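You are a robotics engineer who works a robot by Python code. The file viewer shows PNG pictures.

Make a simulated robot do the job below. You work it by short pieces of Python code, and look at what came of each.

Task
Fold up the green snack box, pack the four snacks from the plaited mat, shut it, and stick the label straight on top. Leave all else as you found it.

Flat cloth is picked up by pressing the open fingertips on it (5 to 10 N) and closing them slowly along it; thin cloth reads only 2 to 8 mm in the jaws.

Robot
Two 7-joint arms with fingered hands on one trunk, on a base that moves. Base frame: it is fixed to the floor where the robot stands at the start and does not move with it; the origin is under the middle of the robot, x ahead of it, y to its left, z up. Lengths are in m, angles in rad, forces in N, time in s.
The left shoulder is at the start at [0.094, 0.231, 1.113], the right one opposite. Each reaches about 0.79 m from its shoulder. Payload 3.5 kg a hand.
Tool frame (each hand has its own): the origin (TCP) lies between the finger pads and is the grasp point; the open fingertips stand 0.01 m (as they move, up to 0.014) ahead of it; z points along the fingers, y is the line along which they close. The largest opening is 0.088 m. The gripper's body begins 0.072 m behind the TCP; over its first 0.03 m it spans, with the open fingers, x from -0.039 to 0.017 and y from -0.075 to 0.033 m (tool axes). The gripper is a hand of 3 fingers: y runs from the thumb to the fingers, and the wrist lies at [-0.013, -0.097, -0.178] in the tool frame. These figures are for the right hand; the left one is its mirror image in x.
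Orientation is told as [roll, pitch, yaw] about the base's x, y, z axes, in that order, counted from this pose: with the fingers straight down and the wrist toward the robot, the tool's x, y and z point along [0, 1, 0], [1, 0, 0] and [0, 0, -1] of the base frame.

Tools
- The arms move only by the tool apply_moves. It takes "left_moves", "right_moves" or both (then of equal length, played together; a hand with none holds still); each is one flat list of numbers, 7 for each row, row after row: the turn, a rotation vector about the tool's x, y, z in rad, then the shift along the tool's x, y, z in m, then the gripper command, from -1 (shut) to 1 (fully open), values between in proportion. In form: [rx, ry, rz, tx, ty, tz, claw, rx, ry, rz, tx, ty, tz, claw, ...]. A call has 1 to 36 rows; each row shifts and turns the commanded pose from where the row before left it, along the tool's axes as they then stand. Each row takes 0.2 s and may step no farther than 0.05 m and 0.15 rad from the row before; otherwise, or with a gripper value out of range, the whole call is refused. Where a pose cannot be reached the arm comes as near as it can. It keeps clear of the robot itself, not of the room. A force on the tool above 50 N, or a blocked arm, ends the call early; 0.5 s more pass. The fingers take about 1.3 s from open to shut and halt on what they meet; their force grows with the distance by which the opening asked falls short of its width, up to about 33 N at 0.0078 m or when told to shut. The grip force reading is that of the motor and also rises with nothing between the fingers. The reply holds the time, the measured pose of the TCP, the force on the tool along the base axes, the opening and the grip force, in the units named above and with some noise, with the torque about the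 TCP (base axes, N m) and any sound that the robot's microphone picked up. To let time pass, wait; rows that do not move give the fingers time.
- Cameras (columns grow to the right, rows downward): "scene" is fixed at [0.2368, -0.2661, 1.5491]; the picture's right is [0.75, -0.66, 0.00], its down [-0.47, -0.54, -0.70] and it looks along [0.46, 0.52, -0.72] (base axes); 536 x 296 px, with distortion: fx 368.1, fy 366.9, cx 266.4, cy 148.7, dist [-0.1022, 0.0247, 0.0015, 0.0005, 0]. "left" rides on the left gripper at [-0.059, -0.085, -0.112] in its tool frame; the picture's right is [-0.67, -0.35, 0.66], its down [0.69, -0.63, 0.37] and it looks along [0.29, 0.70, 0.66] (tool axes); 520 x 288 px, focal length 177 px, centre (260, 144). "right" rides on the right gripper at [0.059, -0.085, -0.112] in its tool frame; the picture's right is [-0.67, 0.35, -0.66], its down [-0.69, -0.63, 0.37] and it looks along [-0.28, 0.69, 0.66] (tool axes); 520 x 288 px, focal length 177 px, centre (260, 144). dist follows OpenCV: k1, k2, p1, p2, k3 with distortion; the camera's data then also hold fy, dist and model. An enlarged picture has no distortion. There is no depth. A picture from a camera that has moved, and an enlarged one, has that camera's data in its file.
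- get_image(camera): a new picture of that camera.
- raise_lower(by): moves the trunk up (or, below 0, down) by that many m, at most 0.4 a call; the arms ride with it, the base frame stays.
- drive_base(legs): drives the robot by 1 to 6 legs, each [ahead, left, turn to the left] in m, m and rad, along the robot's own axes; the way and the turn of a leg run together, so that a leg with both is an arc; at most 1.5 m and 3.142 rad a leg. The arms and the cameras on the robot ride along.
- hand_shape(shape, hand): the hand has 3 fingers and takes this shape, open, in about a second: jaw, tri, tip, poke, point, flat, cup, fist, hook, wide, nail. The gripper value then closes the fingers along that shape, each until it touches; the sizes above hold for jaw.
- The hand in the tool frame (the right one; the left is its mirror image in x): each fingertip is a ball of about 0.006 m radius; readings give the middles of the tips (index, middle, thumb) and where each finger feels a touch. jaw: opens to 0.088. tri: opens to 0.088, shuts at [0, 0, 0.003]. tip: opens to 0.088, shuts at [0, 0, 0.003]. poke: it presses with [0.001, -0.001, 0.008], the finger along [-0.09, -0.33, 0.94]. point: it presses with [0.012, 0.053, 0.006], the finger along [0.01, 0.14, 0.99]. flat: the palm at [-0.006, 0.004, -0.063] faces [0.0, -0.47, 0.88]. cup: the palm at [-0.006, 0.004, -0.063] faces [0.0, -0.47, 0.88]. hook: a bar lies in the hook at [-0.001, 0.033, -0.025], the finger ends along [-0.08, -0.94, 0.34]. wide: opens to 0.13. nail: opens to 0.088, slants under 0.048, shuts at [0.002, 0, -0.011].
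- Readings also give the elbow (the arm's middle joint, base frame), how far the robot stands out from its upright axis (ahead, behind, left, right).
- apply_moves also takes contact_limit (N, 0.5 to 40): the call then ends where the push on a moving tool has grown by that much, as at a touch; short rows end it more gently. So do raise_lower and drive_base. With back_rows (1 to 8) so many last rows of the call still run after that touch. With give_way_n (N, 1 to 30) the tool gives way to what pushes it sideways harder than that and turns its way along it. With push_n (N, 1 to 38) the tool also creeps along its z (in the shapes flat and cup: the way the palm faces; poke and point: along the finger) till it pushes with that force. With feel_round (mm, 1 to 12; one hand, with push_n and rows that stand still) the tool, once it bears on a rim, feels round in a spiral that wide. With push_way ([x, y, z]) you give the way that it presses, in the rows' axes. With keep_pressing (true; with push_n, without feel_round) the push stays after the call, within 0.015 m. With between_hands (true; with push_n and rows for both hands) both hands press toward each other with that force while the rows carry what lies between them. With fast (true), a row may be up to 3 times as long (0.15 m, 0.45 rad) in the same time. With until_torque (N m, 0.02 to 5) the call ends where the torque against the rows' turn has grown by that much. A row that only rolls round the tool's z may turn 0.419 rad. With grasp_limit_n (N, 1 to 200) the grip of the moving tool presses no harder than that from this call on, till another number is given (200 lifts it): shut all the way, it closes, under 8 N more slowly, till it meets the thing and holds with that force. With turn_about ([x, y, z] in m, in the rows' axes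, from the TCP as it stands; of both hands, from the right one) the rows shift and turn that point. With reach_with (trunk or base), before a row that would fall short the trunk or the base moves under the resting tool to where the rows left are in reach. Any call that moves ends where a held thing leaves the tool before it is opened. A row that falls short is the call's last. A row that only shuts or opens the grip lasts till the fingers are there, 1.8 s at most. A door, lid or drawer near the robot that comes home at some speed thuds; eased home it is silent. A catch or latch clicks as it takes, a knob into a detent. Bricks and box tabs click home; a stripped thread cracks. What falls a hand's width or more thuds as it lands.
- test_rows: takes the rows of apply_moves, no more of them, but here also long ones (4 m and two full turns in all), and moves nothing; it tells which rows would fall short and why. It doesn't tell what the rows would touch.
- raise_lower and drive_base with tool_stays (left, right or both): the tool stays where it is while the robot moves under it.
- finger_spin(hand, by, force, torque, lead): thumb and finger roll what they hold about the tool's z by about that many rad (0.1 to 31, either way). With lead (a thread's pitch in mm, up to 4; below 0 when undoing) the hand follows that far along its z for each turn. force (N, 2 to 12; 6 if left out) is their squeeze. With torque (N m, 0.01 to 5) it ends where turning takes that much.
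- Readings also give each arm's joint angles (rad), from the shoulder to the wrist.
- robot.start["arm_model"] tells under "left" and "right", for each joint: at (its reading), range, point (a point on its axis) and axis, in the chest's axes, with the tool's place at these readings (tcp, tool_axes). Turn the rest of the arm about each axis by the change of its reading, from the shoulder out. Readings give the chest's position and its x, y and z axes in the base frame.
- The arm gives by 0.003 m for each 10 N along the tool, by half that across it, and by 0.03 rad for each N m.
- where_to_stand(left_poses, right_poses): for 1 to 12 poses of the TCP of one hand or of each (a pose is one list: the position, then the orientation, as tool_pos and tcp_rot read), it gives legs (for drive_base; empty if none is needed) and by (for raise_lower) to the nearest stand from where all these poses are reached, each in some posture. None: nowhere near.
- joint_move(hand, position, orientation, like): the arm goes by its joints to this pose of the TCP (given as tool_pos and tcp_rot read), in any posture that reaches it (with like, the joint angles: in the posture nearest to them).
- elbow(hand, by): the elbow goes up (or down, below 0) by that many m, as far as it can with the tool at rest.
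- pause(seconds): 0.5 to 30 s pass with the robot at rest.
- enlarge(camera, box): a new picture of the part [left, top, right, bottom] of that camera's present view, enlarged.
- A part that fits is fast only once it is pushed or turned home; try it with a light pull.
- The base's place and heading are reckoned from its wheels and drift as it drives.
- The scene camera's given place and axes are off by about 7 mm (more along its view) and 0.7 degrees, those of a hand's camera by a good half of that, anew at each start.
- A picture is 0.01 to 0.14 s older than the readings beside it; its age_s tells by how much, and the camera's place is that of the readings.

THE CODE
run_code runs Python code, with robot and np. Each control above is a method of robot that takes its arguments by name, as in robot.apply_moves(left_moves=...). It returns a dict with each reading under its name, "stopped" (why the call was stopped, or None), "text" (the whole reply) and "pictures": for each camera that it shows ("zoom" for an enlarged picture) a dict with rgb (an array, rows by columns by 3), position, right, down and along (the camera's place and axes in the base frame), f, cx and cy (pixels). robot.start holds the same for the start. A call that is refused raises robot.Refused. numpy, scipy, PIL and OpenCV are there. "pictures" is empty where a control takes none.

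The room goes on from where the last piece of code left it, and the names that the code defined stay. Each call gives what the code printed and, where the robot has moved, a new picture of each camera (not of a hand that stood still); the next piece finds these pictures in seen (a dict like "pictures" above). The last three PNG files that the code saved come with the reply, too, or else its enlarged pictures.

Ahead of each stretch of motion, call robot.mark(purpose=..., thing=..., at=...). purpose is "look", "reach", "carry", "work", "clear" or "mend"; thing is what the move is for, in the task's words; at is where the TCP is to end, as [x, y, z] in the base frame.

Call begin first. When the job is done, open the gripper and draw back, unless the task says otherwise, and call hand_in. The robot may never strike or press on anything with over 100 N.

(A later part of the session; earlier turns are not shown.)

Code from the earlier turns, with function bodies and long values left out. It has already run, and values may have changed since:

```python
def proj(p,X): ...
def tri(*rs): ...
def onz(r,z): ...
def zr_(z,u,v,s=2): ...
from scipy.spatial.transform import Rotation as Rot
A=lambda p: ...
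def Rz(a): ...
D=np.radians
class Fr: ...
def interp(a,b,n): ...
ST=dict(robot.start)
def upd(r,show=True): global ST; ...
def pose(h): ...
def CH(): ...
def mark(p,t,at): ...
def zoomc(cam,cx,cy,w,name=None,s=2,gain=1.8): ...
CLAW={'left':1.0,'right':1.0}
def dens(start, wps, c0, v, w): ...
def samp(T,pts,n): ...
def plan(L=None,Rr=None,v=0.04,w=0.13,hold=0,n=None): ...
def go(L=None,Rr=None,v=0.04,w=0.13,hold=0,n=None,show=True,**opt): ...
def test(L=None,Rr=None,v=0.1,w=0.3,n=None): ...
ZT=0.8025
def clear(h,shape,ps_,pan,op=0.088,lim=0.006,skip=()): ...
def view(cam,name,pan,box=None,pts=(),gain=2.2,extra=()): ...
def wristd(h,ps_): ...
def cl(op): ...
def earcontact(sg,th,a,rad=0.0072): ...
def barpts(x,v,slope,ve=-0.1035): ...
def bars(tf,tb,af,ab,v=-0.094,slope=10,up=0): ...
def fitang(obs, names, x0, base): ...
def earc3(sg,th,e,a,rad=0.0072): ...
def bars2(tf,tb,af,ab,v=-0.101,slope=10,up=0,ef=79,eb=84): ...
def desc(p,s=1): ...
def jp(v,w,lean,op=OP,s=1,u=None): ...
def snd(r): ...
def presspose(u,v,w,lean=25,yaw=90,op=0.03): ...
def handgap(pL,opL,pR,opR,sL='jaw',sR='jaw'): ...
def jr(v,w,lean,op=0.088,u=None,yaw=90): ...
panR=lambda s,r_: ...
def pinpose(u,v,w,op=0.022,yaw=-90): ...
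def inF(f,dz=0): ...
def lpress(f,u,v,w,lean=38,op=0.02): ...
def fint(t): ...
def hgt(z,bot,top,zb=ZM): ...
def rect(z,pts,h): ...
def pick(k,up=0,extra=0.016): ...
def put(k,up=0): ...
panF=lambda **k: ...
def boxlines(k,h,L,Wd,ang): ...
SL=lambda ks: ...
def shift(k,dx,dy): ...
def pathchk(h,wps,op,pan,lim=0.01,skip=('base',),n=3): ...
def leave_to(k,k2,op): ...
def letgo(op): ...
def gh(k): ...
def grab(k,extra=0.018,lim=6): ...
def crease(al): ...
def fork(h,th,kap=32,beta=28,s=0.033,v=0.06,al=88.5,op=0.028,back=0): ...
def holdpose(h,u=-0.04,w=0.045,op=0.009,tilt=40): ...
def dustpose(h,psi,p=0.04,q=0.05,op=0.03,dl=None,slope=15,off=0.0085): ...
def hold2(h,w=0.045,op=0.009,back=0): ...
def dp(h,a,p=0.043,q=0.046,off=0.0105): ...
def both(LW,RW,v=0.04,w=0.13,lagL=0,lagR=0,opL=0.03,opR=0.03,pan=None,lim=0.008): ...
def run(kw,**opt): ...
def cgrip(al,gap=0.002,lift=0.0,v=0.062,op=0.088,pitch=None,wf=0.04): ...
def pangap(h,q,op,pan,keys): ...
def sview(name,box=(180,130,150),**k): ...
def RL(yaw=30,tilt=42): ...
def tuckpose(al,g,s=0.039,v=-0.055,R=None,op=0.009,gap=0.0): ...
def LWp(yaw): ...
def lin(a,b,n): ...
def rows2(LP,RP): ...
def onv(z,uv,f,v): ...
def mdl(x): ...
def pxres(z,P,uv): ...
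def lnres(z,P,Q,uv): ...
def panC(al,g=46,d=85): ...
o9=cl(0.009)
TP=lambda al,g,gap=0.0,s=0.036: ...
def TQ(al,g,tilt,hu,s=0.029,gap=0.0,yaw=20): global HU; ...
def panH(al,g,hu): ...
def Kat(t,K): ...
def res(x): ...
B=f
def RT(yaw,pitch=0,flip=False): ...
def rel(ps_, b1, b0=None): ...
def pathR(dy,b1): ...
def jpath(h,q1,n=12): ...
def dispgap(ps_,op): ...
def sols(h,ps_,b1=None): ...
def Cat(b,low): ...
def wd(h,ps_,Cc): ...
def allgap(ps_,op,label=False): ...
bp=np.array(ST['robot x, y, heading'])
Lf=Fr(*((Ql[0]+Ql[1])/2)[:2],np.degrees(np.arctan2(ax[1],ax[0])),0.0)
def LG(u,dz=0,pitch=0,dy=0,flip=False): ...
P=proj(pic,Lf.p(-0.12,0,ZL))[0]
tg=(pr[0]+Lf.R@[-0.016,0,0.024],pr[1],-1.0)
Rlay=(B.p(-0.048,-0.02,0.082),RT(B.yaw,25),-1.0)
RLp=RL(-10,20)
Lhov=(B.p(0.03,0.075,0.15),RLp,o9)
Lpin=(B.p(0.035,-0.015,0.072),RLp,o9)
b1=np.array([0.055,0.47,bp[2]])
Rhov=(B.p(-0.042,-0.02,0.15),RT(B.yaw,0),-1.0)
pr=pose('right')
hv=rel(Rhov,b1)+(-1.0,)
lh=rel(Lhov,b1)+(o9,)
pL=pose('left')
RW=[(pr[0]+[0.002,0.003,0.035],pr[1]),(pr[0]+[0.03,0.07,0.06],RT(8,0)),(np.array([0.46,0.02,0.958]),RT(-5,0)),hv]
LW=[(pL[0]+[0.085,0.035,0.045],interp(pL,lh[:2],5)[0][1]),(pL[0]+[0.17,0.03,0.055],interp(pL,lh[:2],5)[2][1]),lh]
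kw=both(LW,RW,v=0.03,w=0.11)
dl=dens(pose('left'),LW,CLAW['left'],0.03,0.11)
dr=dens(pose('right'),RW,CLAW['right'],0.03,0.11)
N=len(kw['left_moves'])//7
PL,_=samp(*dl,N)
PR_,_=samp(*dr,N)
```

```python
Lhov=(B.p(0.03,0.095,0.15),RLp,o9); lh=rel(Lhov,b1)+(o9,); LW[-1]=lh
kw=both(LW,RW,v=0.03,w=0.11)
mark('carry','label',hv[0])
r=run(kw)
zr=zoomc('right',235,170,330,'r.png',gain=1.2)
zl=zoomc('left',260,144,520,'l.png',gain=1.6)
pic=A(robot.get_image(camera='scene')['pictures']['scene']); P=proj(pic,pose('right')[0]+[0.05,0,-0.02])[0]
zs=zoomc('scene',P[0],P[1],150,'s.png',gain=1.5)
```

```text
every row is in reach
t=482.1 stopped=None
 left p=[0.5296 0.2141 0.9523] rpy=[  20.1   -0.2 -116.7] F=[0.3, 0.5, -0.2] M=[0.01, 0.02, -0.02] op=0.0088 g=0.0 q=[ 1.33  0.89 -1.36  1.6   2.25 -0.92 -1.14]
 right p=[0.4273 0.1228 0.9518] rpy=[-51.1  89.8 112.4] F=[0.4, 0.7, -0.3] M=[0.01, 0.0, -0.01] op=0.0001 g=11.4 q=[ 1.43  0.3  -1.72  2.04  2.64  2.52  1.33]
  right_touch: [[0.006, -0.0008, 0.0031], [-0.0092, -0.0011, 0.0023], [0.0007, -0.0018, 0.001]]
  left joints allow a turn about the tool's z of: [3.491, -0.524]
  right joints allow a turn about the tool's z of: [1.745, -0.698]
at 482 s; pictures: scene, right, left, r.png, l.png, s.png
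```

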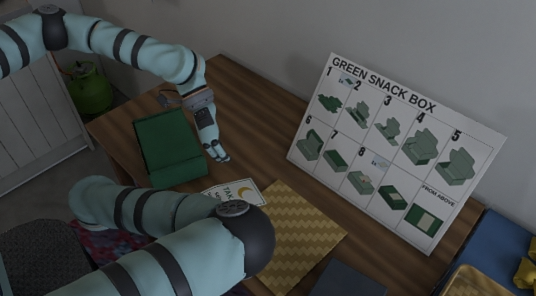

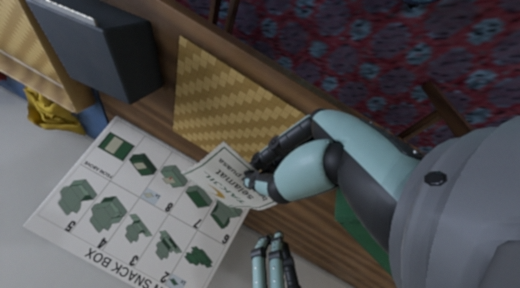

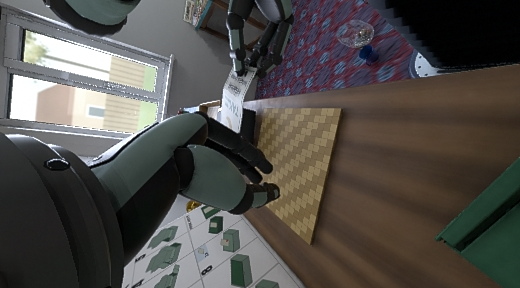

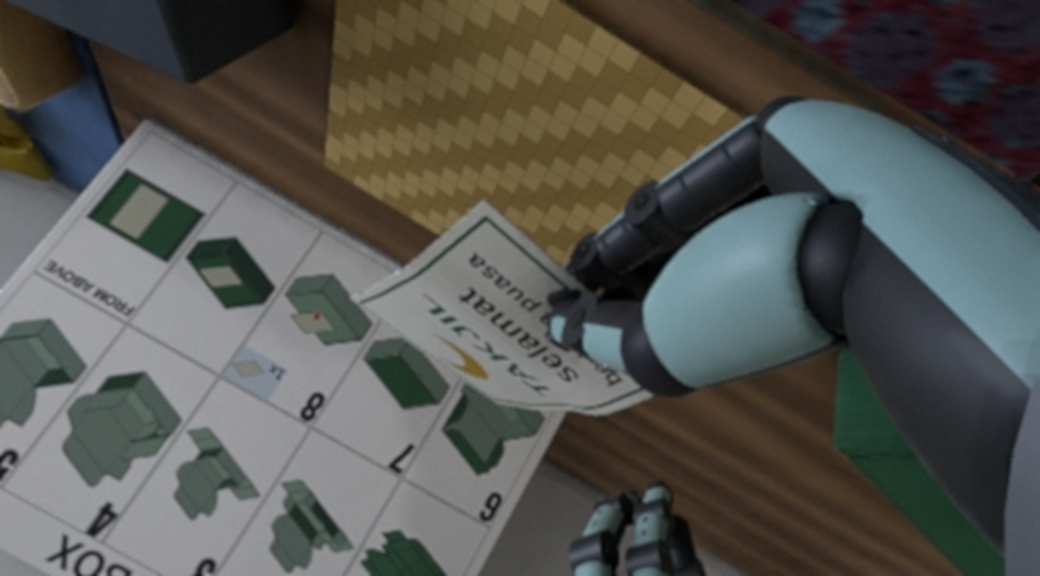

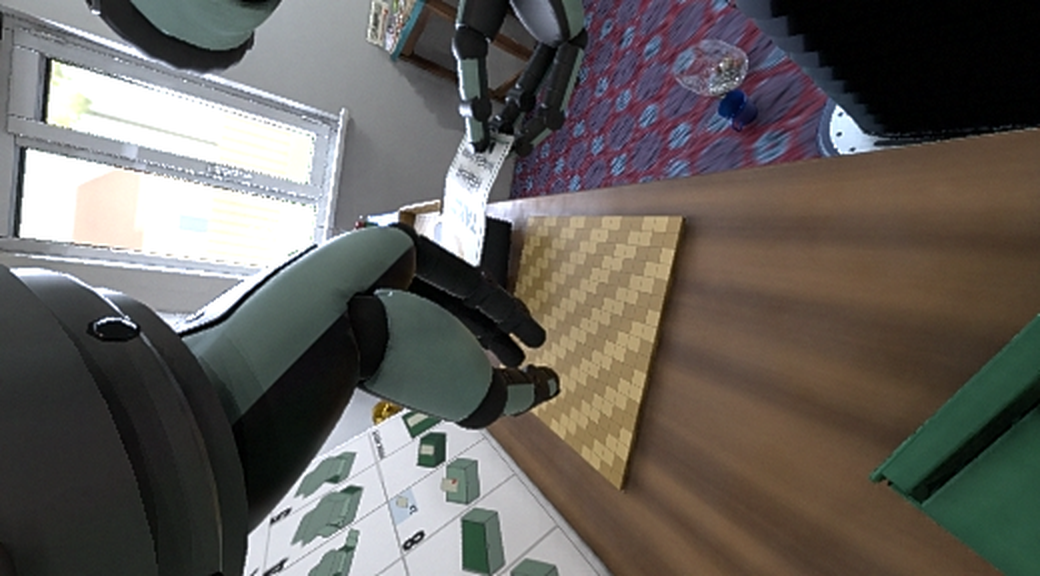

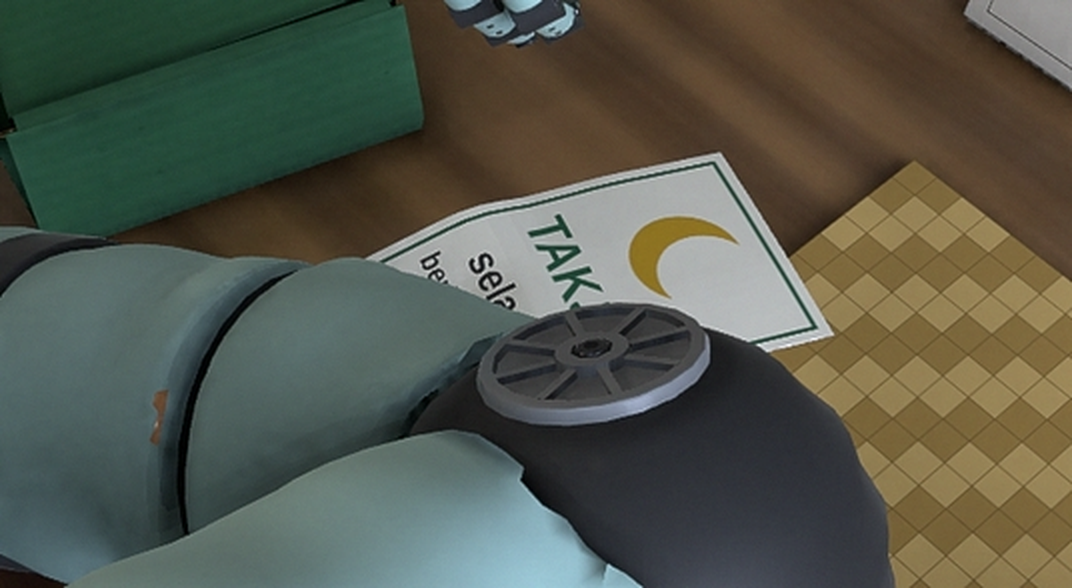

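```python
zsA=A(zs); pr=pose('right')
X,e=tri(zr_(zr,359,299),zr_(zsA,833,334)); print('far right corner (tool)',np.round(pr[1].T@(X-pr[0]),4),e)
for uv in((720,152),(833,334)): print(np.round(pr[1].T@(onz(zr_(zsA,*uv),X[2])-pr[0]),4))
d=Rz(-bp[2])[:2,:2]@(b1[:2]-bp[:2]); print(d)
if X[2]>0.90:
    mark('carry','label',Rhov[0])
    r=upd(robot.drive_base(legs=[[float(d[0]),float(d[1]),0.0]]))
    bp=np.array(ST['robot x, y, heading']); C=CH(); print(bp)
    zr=view('right','r.png',panH(-2,88,0.068),box=(235,170,330),gain=1.4)
    zl=view('left','l.png',panH(-2,88,0.068),box=(330,144,380),gain=2)
    zs=zoomc('scene',180,140,150,'s.png',gain=1.8)
```

```text
far right corner (tool) [0.0354 0.0172 0.1178] [np.float64(0.0011033566671903266), np.float64(0.0011033566671902815)]
[-0.0395  0.0175  0.1148]
[0.0367 0.0172 0.1174]
[0.0137 0.297 ]
t=484.6 stopped=None
 left p=[0.5585 0.5202 0.9521] rpy=[  20.1   -0.1 -116.8] F=[0.0, -0.4, -0.5] M=[-0.02, -0.02, -0.02] op=0.0088 g=0.1 q=[ 1.34  0.89 -1.36  1.6   2.25 -0.92 -1.14]
 right p=[0.4565 0.431  0.9522] rpy=[-39.2  89.9 124. ] F=[0.3, -0.1, -0.4] M=[0.01, 0.01, -0.02] op=0.0001 g=11.9 q=[ 1.43  0.3  -1.72  2.04  2.64  2.52  1.33]
  right_touch: [[0.0056, -0.0008, 0.0035], [-0.0087, -0.0008, 0.0018], [0.0009, -0.0018, 0.002]]
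[ 0.0558  0.4813 -0.057 ]
at 485 s; pictures: scene, right, left, r.png, l.png, s.png
```

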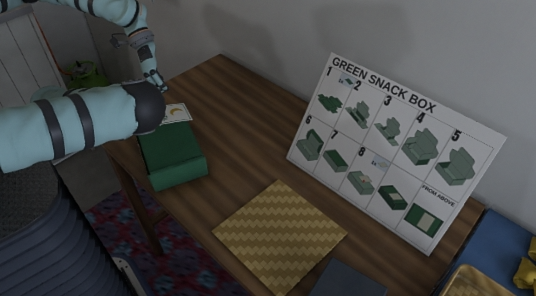

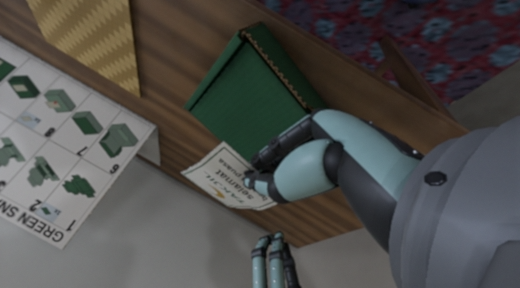

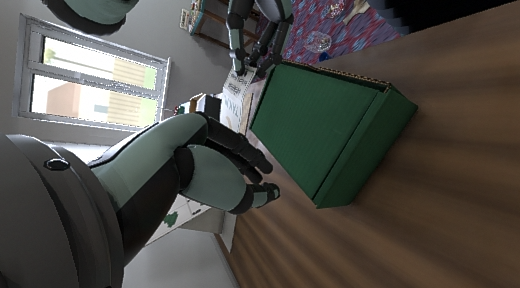

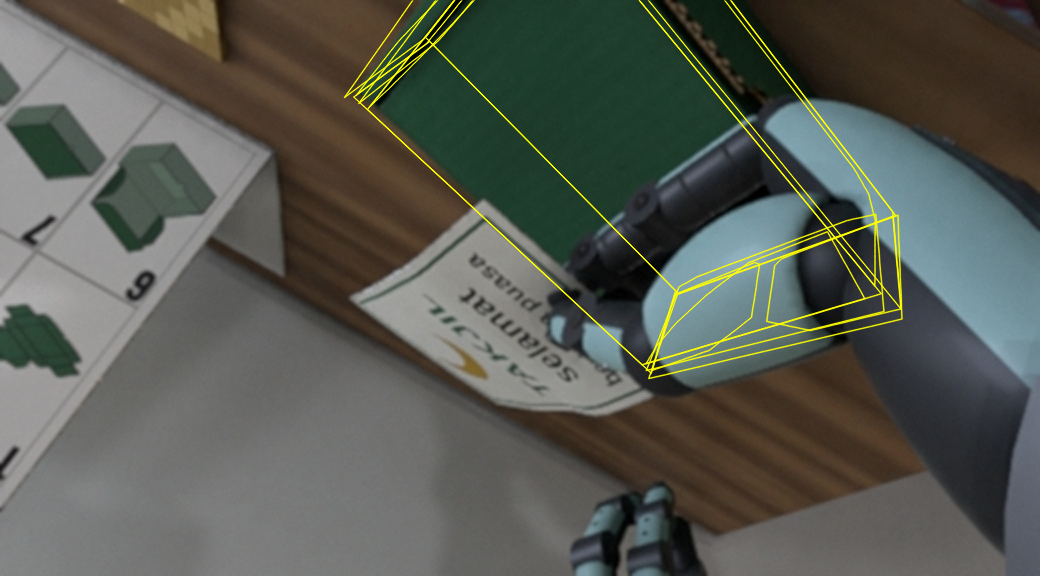

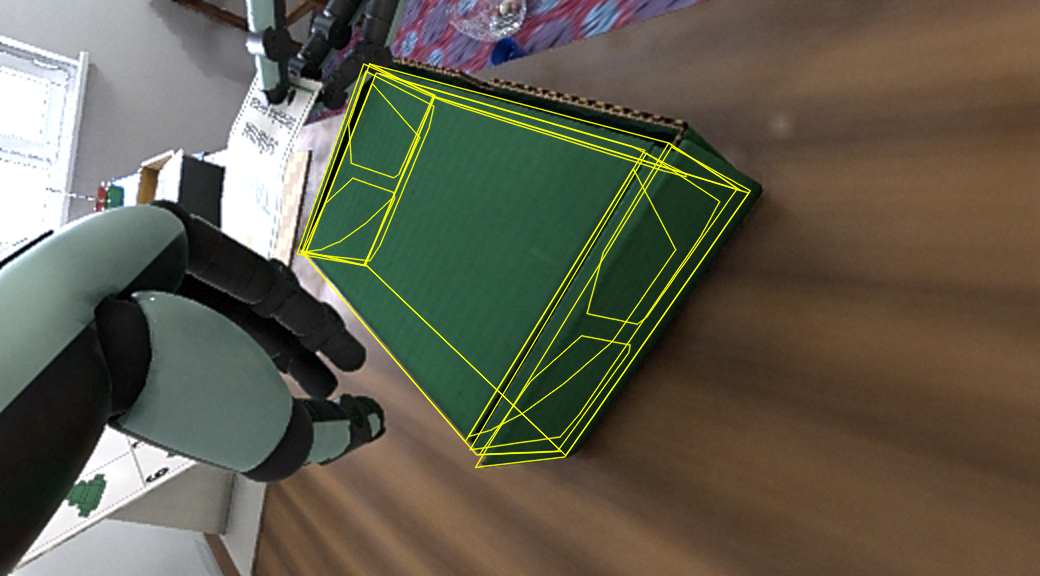

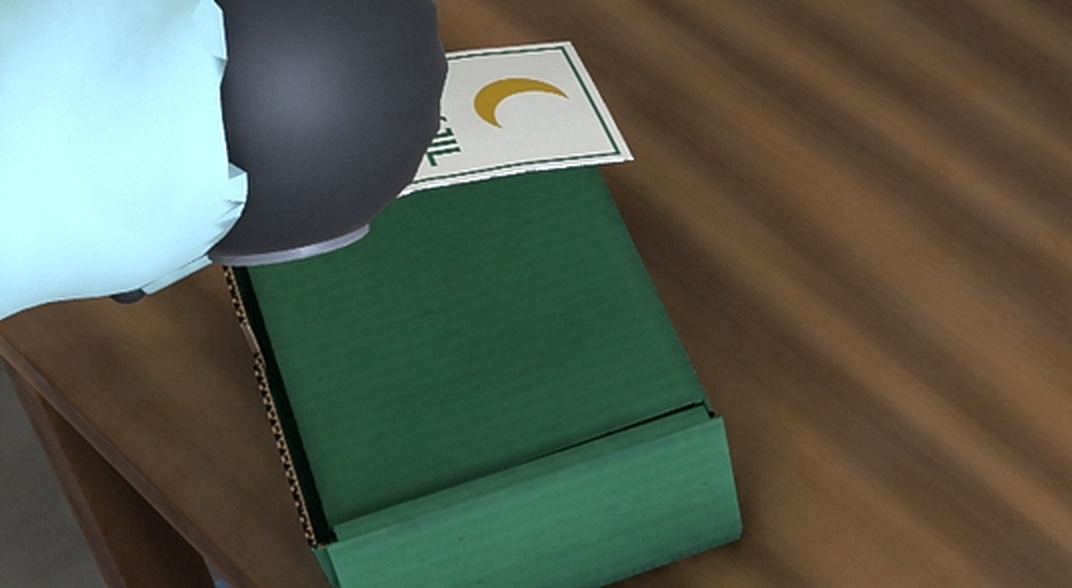

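```python
zr=zoomc('right',245,105,340,'r.png',gain=1.8)
zl=zoomc('left',325,130,330,'l.png',gain=2.4)
zsA=A(zs)
```

```text
at 485 s; pictures: r.png, l.png
```

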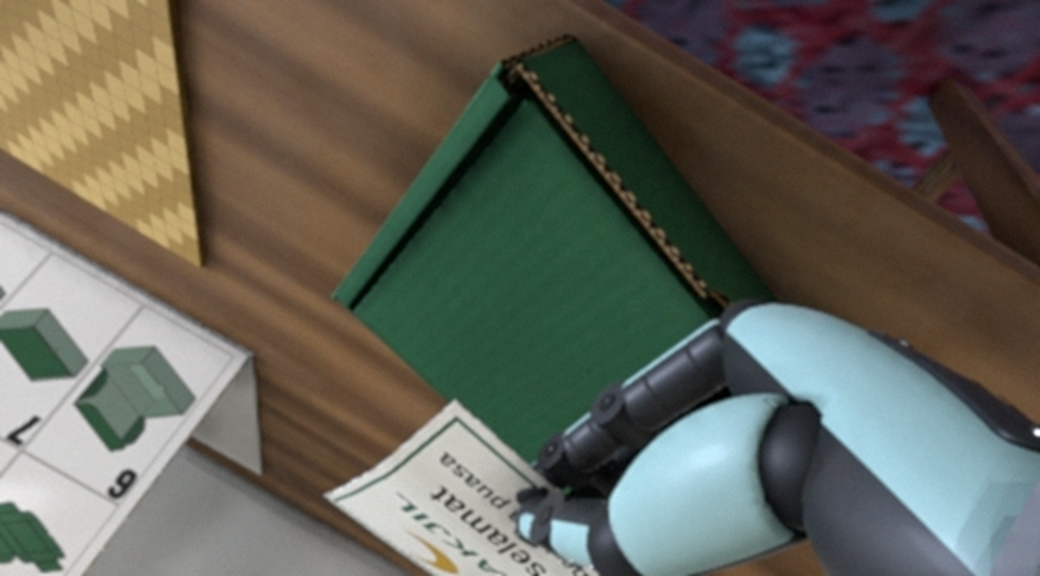

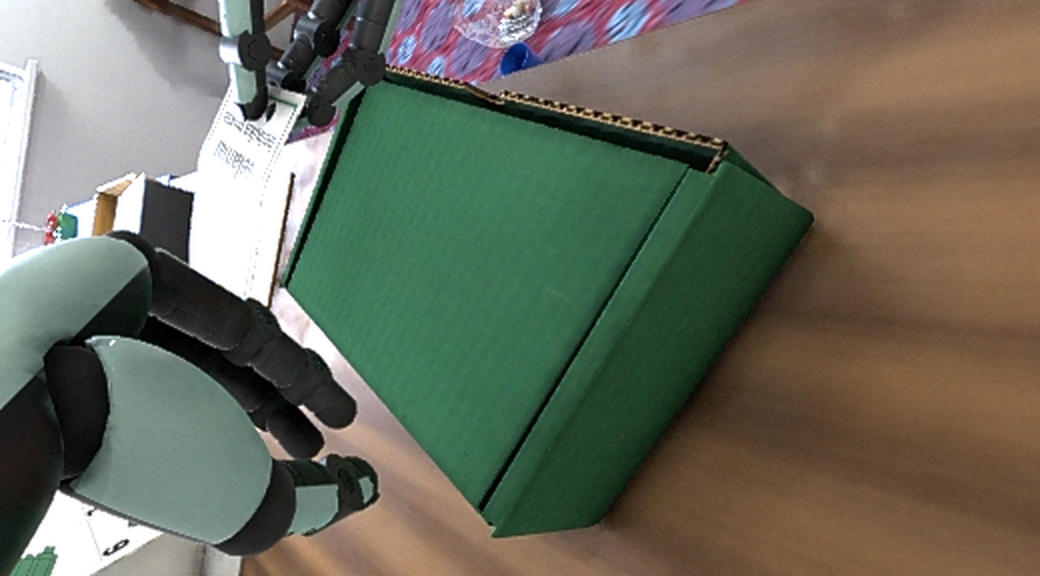

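```python
def at(z,uv,w): return B.inv(onz(zr_(z,*uv),ZT+w))
def ang(p,q): return np.degrees(np.arctan2(q[1]-p[1],q[0]-p[0]))
print('right cam')
a=[at(zr,(353,313),0.065),at(zr,(449,402),0.065),at(zr,(521,104),0.060),at(zr,(706,312),0.060),at(zr,(334,296),0.0675),at(zr,(500,65),0.0675),at(zr,(519,66),0.0615),at(zr,(706,295),0.0615),at(zr,(575,38),0),at(zr,(776,300),0)]
print(np.round(a,4)); print('back',ang(a[0],a[1])-90,'front',ang(a[2],a[3])-90,'wall',ang(a[5],a[4]),'fw',ang(a[6],a[7])-90,'bottom',ang(a[8],a[9])-90)
print('left cam')
b=[at(zl,(287,287),0.065),at(zl,(478,510),0.065),at(zl,(690,165),0.060),at(zl,(380,84),0.060),at(zl,(815,217),0),at(zl,(598,524),0),at(zl,(722,146),0.0615),at(zl,(388,70),0.0615)]
print(np.round(b,4)); print('back',ang(b[0],b[1])-90,'front',ang(b[3],b[2])-90,'bottom',ang(b[4],b[5]),'fw',ang(b[7],b[6])-90)
print('scene')
c=[at(zsA,(598,166),0.061),at(zsA,(702,402),0.061),at(zsA,(250,270),0.056),at(zsA,(332,525),0.056),at(zsA,(326,546),0.0635),at(zsA,(722,418),0.0635)]
print(np.round(c,4)); print('back',ang(c[1],c[0])-90,'front',ang(c[3],c[2])-90,'wall',ang(c[4],c[5]))
X,e=tri(zr_(zr,324,497),zr_(zsA,633,160)); print('far right',np.round(B.inv(X),4),e)
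d=[B.inv(onz(zr_(zsA,*uv),X[2])) for uv in((633,160),(570,41))]; print(np.round(d,4),ang(d[0],d[1])-90,np.linalg.norm(d[0]-d[1]))
print('hand',np.round(B.inv(pose('right')[0]),4),np.round(B.R.T@pose('right')[1],3))
for uv,v in (((455,400),None),): print(np.round(B.inv(onz(zr_(zr,*uv),pose('right')[0][2]+0.002)),4))
```

```text
right cam
[[ 0.0592 -0.0932  0.065 ]
 [ 0.0586 -0.0324  0.065 ]
 [-0.0698 -0.0942  0.06  ]
 [-0.0738 -0.0023  0.06  ]
 [ 0.0564 -0.1037  0.0675]
 [-0.0762 -0.1042  0.0675]
 [-0.0778 -0.1011  0.0615]
 [-0.0785 -0.0083  0.0615]
 [-0.0743 -0.1034  0.    ]
 [-0.075   0.0323  0.    ]]
back 0.49776421909696467 front 2.5103001412452812 wall 0.22819013112231143 fw 0.4137447550348128 bottom 0.30956964629906736
left cam
[[ 0.0617 -0.0955  0.065 ]
 [ 0.0638  0.1016  0.065 ]
 [-0.0715  0.1006  0.06  ]
 [-0.07   -0.0826  0.06  ]
 [-0.0733  0.1126  0.    ]
 [ 0.0657  0.1126  0.    ]
 [-0.0783  0.1069  0.0615]
 [-0.0776 -0.0773  0.0615]]
back -0.5990704603394619 front 0.4699729677213327 bottom -0.02001386306327202 fw 0.2172608238219027
scene
[[ 0.072   0.0438  0.061 ]
 [ 0.0696 -0.0975  0.061 ]
 [-0.0669  0.0479  0.056 ]
 [-0.0665 -0.0945  0.056 ]
 [-0.0703 -0.1101  0.0635]
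 [ 0.0732 -0.1105  0.0635]]
back -0.9845143129598881 front 0.15098228728830065 wall -0.1573723328698163
far right [ 0.0705 -0.0459  0.1368] [np.float64(0.000468286125265682), np.float64(0.0004682861252654519)]
[[ 0.0707 -0.0452  0.1368]
 [ 0.069   0.0294  0.1368]] 1.3214170351542407 0.0746792652785109
hand [-0.0452 -0.0085  0.1497] [[-0.001 -0.001  1.   ]
 [-1.     0.001 -0.001]
 [-0.001 -1.    -0.001]]
[-0.0537 -0.0497  0.1517]
at 485 s; pictures: none, as the robot has not moved
```

```python
B=Fr(*B.p(-0.0045,0.004,0)[:2],B.yaw+0.2,ZT)
PS=panF(bw=95,lid=87,tuck=88,dL=88,dR=88,fw=88)
def RLay(u,w,pit,v=-0.0185,dy=-1.5,c=-1.0): return (B.p(u,v,w),RT(B.yaw+dy,pit),c)
RLp=RL(0,4)
Rh=RLay(-0.0445,0.111,15); Lh=(B.p(0.038,0.035,0.135),RLp,cl(0.012))
for q in (Rh,RLay(-0.046,0.090,21),RLay(-0.046,0.086,25)): print(clear('right','jaw',q,PS,0.0,lim=0.02),'|',clear('right','jaw',q,PS,0.012,lim=0.02))
Lpin=(B.p(0.04,-0.02,0.075),RLp,cl(0.012)); print(wristd('left',Lpin),handgap(Lpin,0.012,RLay(-0.046,0.09,21),0.0))
test([Lh,Lpin,(B.p(-0.05,-0.02,0.07),RLp)],[Rh,RLay(-0.046,0.09,21),RLay(-0.10,0.11,21)],v=0.02,w=0.08)
```

```text
mid-front:20 idx-front:20 | mid-front:18 idx-front:18
mid-front:5 idx-front:5 mid-lid:8 mid-tuck:8 idx-lid:8 idx-tuck:8 midtip-lid:11 idxtip-lid:11 idxtip-front:12 midtip-front:12 idxtip-tuck:14 midtip-tuck:14 | idx-front:2 mid-front:2 mid-lid:5 mid-tuck:5 idx-lid:5 idx-tuck:5 midtip-lid:7 idxtip-lid:7 idxtip-front:7 midtip-front:7 idxtip-tuck:9 midtip-tuck:9
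mid-front:3 idx-front:4 mid-lid:7 mid-tuck:7 idx-lid:7 idx-tuck:7 midtip-lid:8 idxtip-lid:8 idxtip-front:9 midtip-front:9 idxtip-tuck:11 midtip-tuck:11 | idx-front:0 mid-front:0 mid-lid:3 mid-tuck:3 idx-lid:3 idx-tuck:3 midtip-lid:4 idxtip-lid:4 idxtip-front:4 midtip-front:4 idxtip-tuck:6 midtip-tuck:6
0.5218292736682763 idx-thumbtip 65
every row is in reach
left fingertips at the last pose, as now bent (base frame): [[0.438, 0.416, 0.868], [0.452, 0.413, 0.87], [0.449, 0.436, 0.871]]
right fingertips at the last pose, as now bent (base frame): [[0.398, 0.434, 0.91], [0.403, 0.448, 0.909], [0.401, 0.438, 0.917]]
at 485 s; pictures: scene
```

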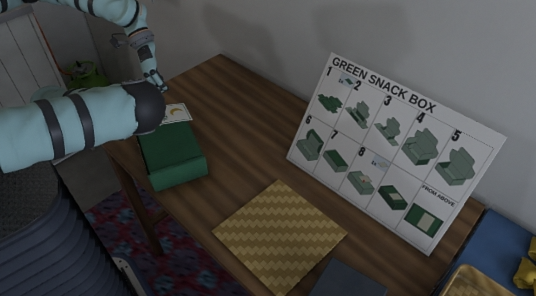

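```python
Rh=RLay(-0.0445,0.113,14)
mark('carry','label: onto the lid',Rh[0])
r=go([Lh],[Rh],v=0.012,w=0.06,hold=1)
print(np.round(B.inv(pose('right')[0]),4),np.round(B.inv(pose('left')[0]),4))
zr=zoomc('right',225,150,300,'r.png',gain=1.6)
zl=zoomc('left',290,130,260,'l.png',gain=1.6)
zs=zoomc('scene',175,145,120,'s.png',gain=1.8); zsA=A(zs)
```

```text
t=487.0 stopped=None
 left p=[0.547  0.4532 0.9364] rpy=[   4.    -0.1 -106.5] F=[0.1, -0.5, -0.4] M=[-0.04, 0.03, -0.01] op=0.0107 g=0.1 q=[ 1.46  0.65 -1.48  1.39  2.34 -0.98 -0.8 ]
 right p=[0.4518 0.4251 0.9153] rpy=[ -0.6  76.4 161.2] F=[-0.2, -0.5, 0.4] M=[-0.01, -0.04, 0.0] op=0.0001 g=12.3 q=[ 1.14  0.36 -1.47  2.02  2.62  2.46  1.09]
  right_touch: [[0.0081, -0.0037, 0.0015], [-0.0084, 0.0005, 0.0028], [0.0024, -0.0025, 0.0018]]
  left joints allow a turn about the tool's z of: [3.491, -0.524]
  right joints allow a turn about the tool's z of: [1.92, -0.873]
[-0.0436 -0.0194  0.1128] [0.0397 0.0347 0.1339]
at 487 s; pictures: scene, right, left, r.png, l.png, s.png
```

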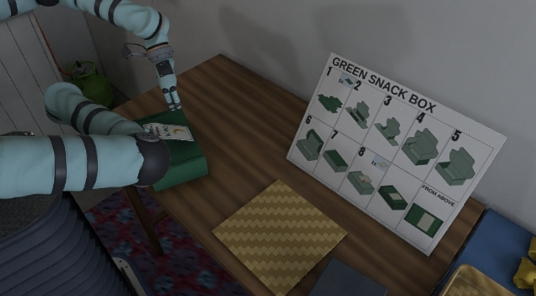

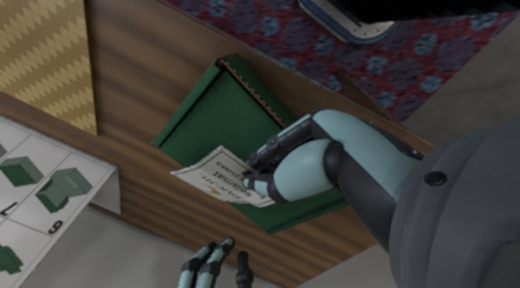

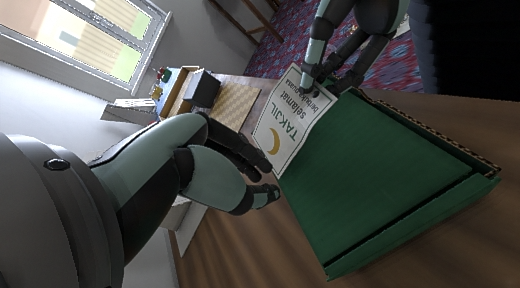

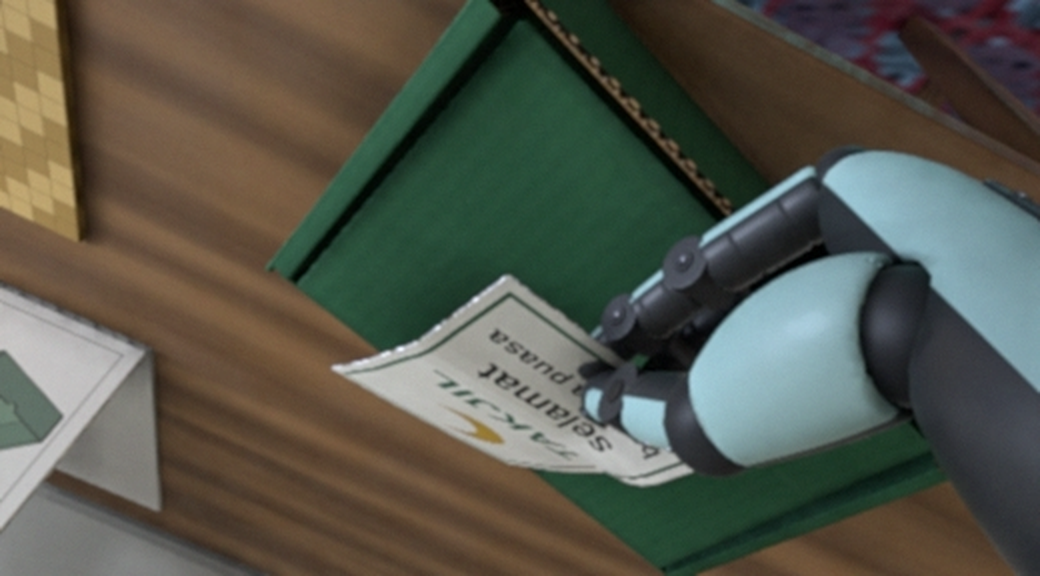

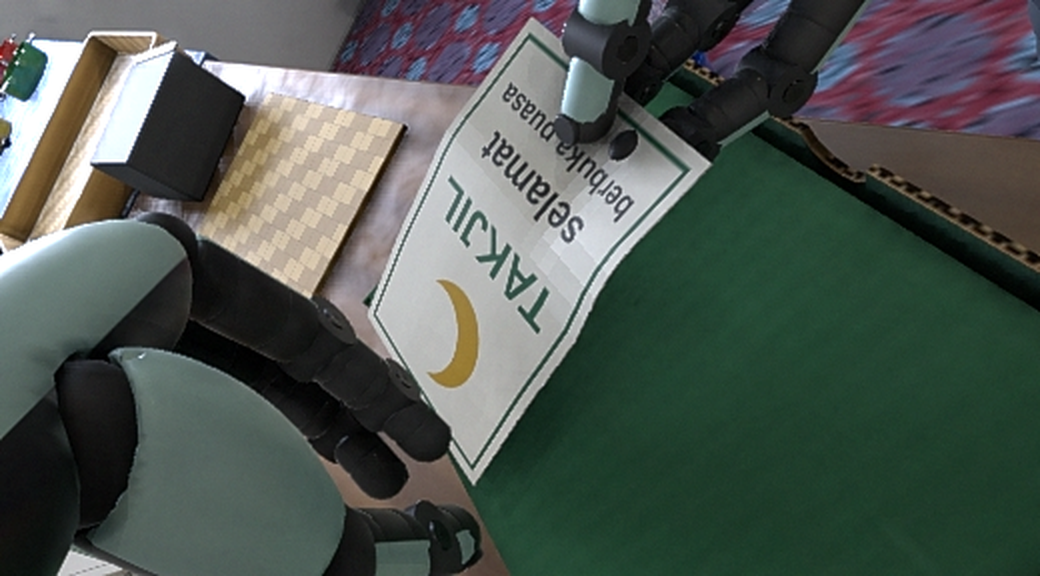

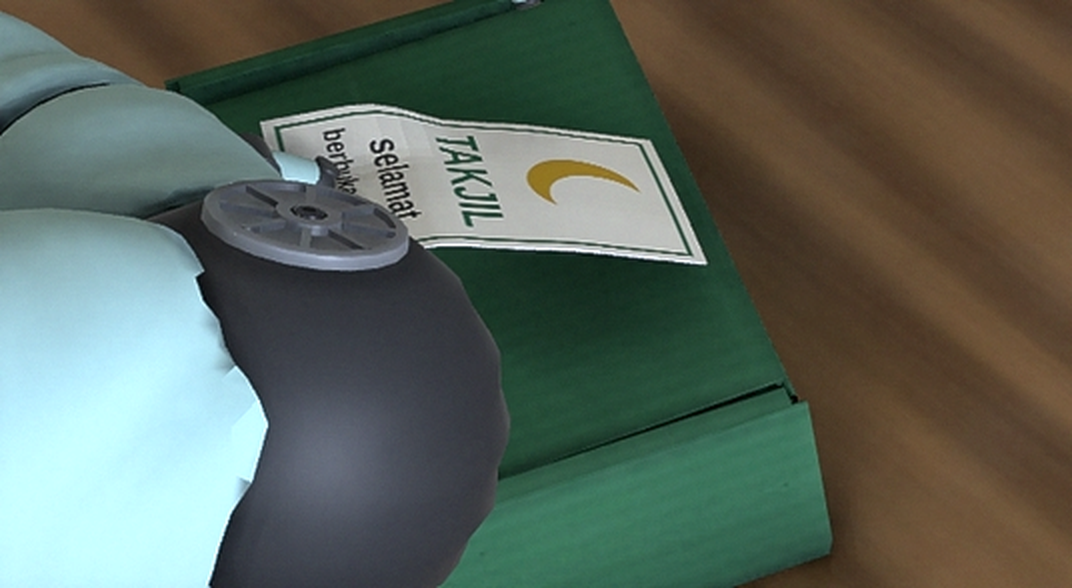

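```python
print('lid back edge: scene',np.round([at(zsA,(612,5),0.061),at(zsA,(782,385),0.061)],4))
print('left',np.round([at(zl,(367,302),0.065),at(zl,(508,572),0.065)],4),'right',np.round([at(zr,(297,285),0.065),at(zr,(664,570),0.065)],4))
print('front wall top: left',np.round([at(zl,(874,168),0.0615),at(zl,(1036,262),0.0615)],4),'right',np.round([at(zr,(530,3),0.0615),at(zr,(730,210),0.0615)],4))
so=B.R@np.array([0.0115,-0.002,-0.004])
def sray(uv): o,d=zr_(zsA,*uv); return o-so,d
for nm,rs in (('far R',[zr_(zr,331,370),zr_(zl,369,318),sray((707,265))]),('far L',[zr_(zl,473,484),sray((650,140))]),('near R',[zr_(zr,507,274),zr_(zl,531,17)]),('near L',[zr_(zl,711,162),sray((261,122))])):
    X,e=tri(*rs); print(nm,np.round(B.inv(X),4),np.round(e,4))
for w in (0.066,0.072,0.078):
    p=[at(zsA,uv,w-0.004) for uv in((707,265),(650,140))]; q=[at(zl,uv,w) for uv in((369,318),(473,484))]
    print(w,np.round(p,4).tolist(),round(ang(*p)-90,1),np.round(q,4).tolist(),round(ang(*q)-90,1))
```

```text
lid back edge: scene [[ 0.0766  0.0862  0.061 ]
 [ 0.0735 -0.1022  0.061 ]]
left [[ 0.0659 -0.1083  0.065 ]
 [ 0.0674  0.026   0.065 ]] right [[ 0.064  -0.099   0.065 ]
 [ 0.0625  0.0945  0.065 ]]
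front wall top: left [[-0.0756  0.0097  0.0615]
 [-0.0749  0.0515  0.0615]] right [[-0.073  -0.0998  0.0615]
 [-0.0743 -0.0222  0.0615]]
far R [ 0.0537 -0.0695  0.0909] [0.0011 0.0012 0.0012]
far L [0.0558 0.0046 0.0782] [0.0006 0.0006]
near R [-0.0512 -0.0606  0.1218] [0.0004 0.0004]
near L [-0.0504  0.0167  0.1172] [0.0028 0.0028]
0.066 [[0.0684, -0.0457, 0.062], [0.0688, 0.0159, 0.062]] -0.4 [[0.0681, -0.0991, 0.066], [0.0629, -0.0039, 0.066]] 3.1
0.072 [[0.0673, -0.0519, 0.068], [0.0678, 0.0092, 0.068]] -0.4 [[0.0648, -0.0917, 0.072], [0.0598, 0.0002, 0.072]] 3.1
0.078 [[0.0663, -0.058, 0.074], [0.0668, 0.0025, 0.074]] -0.4 [[0.0615, -0.0842, 0.078], [0.0566, 0.0044, 0.078]] 3.1
at 487 s; pictures: none, as the robot has not moved
```

```python
zr2=zoomc('right',225,175,130,'r.png',gain=1.4)
zl2=zoomc('left',292,118,230,'l.png',gain=1.4)
def pn(z,a,b):
    n=np.cross(zr_(z,*a)[1],zr_(z,*b)[1]); return n/np.linalg.norm(n)
def dirn(nm,*ns):
    d=B.R.T@np.linalg.svd(np.array(ns))[2][-1]; k=np.argmax(np.abs(d)); d=d*np.sign(d[k])
    print(nm,'yaw %.1f slope %.1f'%(np.degrees(np.arctan2(d[1],d[0]))-(90 if k==1 else 0),np.degrees(np.arcsin(d[2]))),'cond',np.round(np.linalg.svd(np.array(ns))[1],2))
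dirn('far edge',pn(zl,(369,318),(473,484)),pn(zsA,(707,265),(650,140)),pn(zr,(331,370),(505,464)))
dirn('near edge',pn(zl,(531,17),(711,162)),pn(zr,(507,274),(598,342)))
dirn('lid back',pn(zl,(367,302),(508,572)),pn(zsA,(612,5),(782,385)),pn(zr,(297,285),(664,570)))
dirn('left chord',pn(zl,(711,162),(473,484)),pn(zsA,(261,122),(650,140)))
dirn('right chord',pn(zl,(531,17),(369,318)),pn(zr,(507,274),(331,370)))
```

```text
far edge yaw -2.5 slope -11.7 cond [1.64 0.57 0.  ]
near edge yaw -2.2 slope -10.1 cond [1.3  0.56]
lid back yaw -1.2 slope -1.3 cond [1.66 0.51 0.  ]
left chord yaw -6.3 slope -20.1 cond [1.01 0.99]
right chord yaw -5.2 slope -16.7 cond [1.12 0.86]
at 487 s; pictures: r.png, l.png
```

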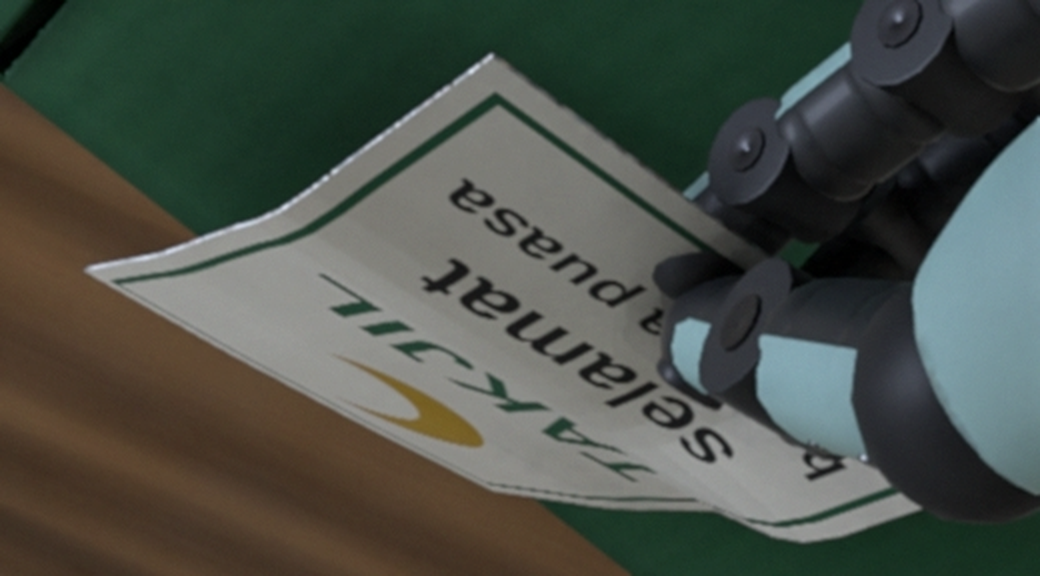

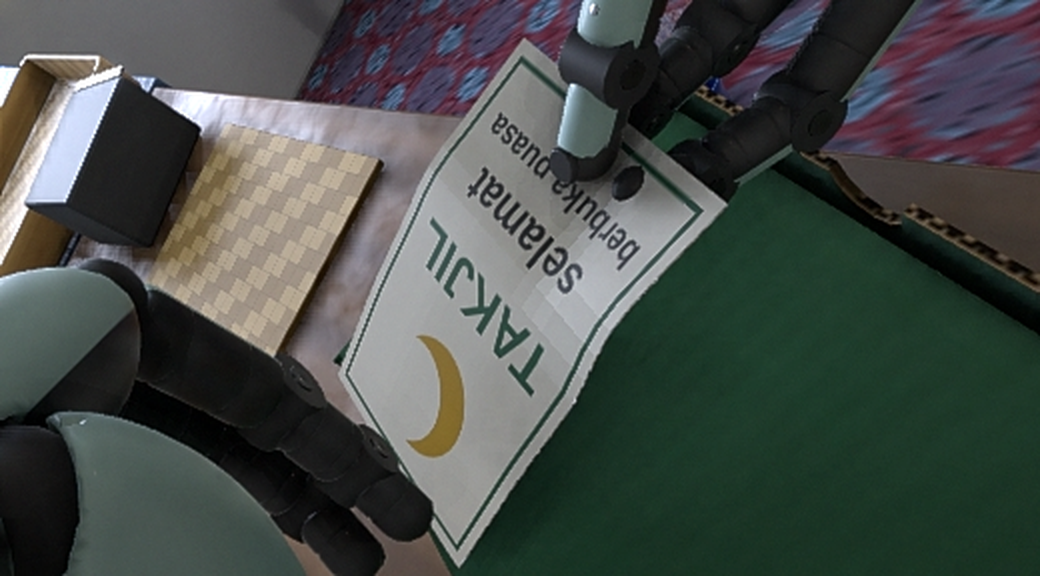

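```python
def RLay(u,w,pit,roll=11,v=-0.0185,dy=-0.5,c=-1.0):
    return (B.p(u,v,w),Rz(D(B.yaw+dy))@Rot.from_euler('x',D(roll)).as_matrix()@RT(0,pit),c)
Rh=RLay(-0.0435,0.101,14); Lh=(B.p(0.040,0.008,0.122),RLp,cl(0.012))
print(clear('right','jaw',Rh,PS,0.0,lim=0.02),'|',clear('right','jaw',RLay(-0.045,0.095,20),PS,0.012,lim=0.02))
t_=test([Lh,Lpin],[Rh,RLay(-0.045,0.095,20),RLay(-0.09,0.11,20)],v=0.02,w=0.08)['text']
if t_.startswith('every'):
    mark('carry','label: onto the lid',Rh[0])
    r=go([Lh],[Rh],v=0.008,w=0.04,hold=1,grasp_limit_n=7)
    print(np.round(B.inv(pose('right')[0]),4),np.round(B.inv(pose('left')[0]),4))
    zr=zoomc('right',215,170,200,'r.png',gain=1.6)
    zl=zoomc('left',290,130,260,'l.png',gain=1.6)
    zs=zoomc('scene',175,145,120,'s.png',gain=1.8); zsA=A(zs)
```

```text
idx-front:9 mid-front:12 idx-lid:12 idx-tuck:12 mid-lid:15 mid-tuck:15 idxtip-lid:20 | idx-front:5 mid-front:8 idx-lid:9 idx-tuck:9 idxtip-lid:11 idxtip-front:11 mid-lid:11 mid-tuck:11 idxtip-tuck:13 midtip-lid:13 midtip-front:13 midtip-tuck:15
every row is in reach
left fingertips at the last pose, as now bent (base frame): [[0.523, 0.39, 0.874], [0.536, 0.386, 0.876], [0.534, 0.412, 0.877]]
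right fingertips at the last pose, as now bent (base frame): [[0.407, 0.431, 0.911], [0.411, 0.448, 0.91], [0.41, 0.436, 0.918]]
t=488.6 stopped=None
 left p=[0.5399 0.4266 0.9239] rpy=[   4.    -0.1 -106.5] F=[-0.6, -0.4, -0.1] M=[-0.02, 0.02, -0.02] op=0.0107 g=0.1 q=[ 1.46  0.58 -1.5   1.35  2.3  -0.94 -0.77]
 right p=[0.4496 0.4252 0.9044] rpy=[-38.4  72.1 125.8] F=[-0.4, -0.4, -0.3] M=[-0.03, 0.01, 0.03] op=0.0001 g=6.7 q=[ 0.92  0.41 -1.35  2.09  2.51  2.26  1.13]
  right_touch: [[0.0047, -0.0029, 0.0027], [-0.0085, -0.001, 0.003], [0.0005, -0.0031, 0.0026]]
  left joints allow a turn about the tool's z of: [1.222, -0.349]
  right joints allow a turn about the tool's z of: [1.745, -1.222]
[-0.0457 -0.0199  0.1019] [0.0404 0.0072 0.1214]
at 489 s; pictures: scene, right, left, r.png, l.png, s.png
```

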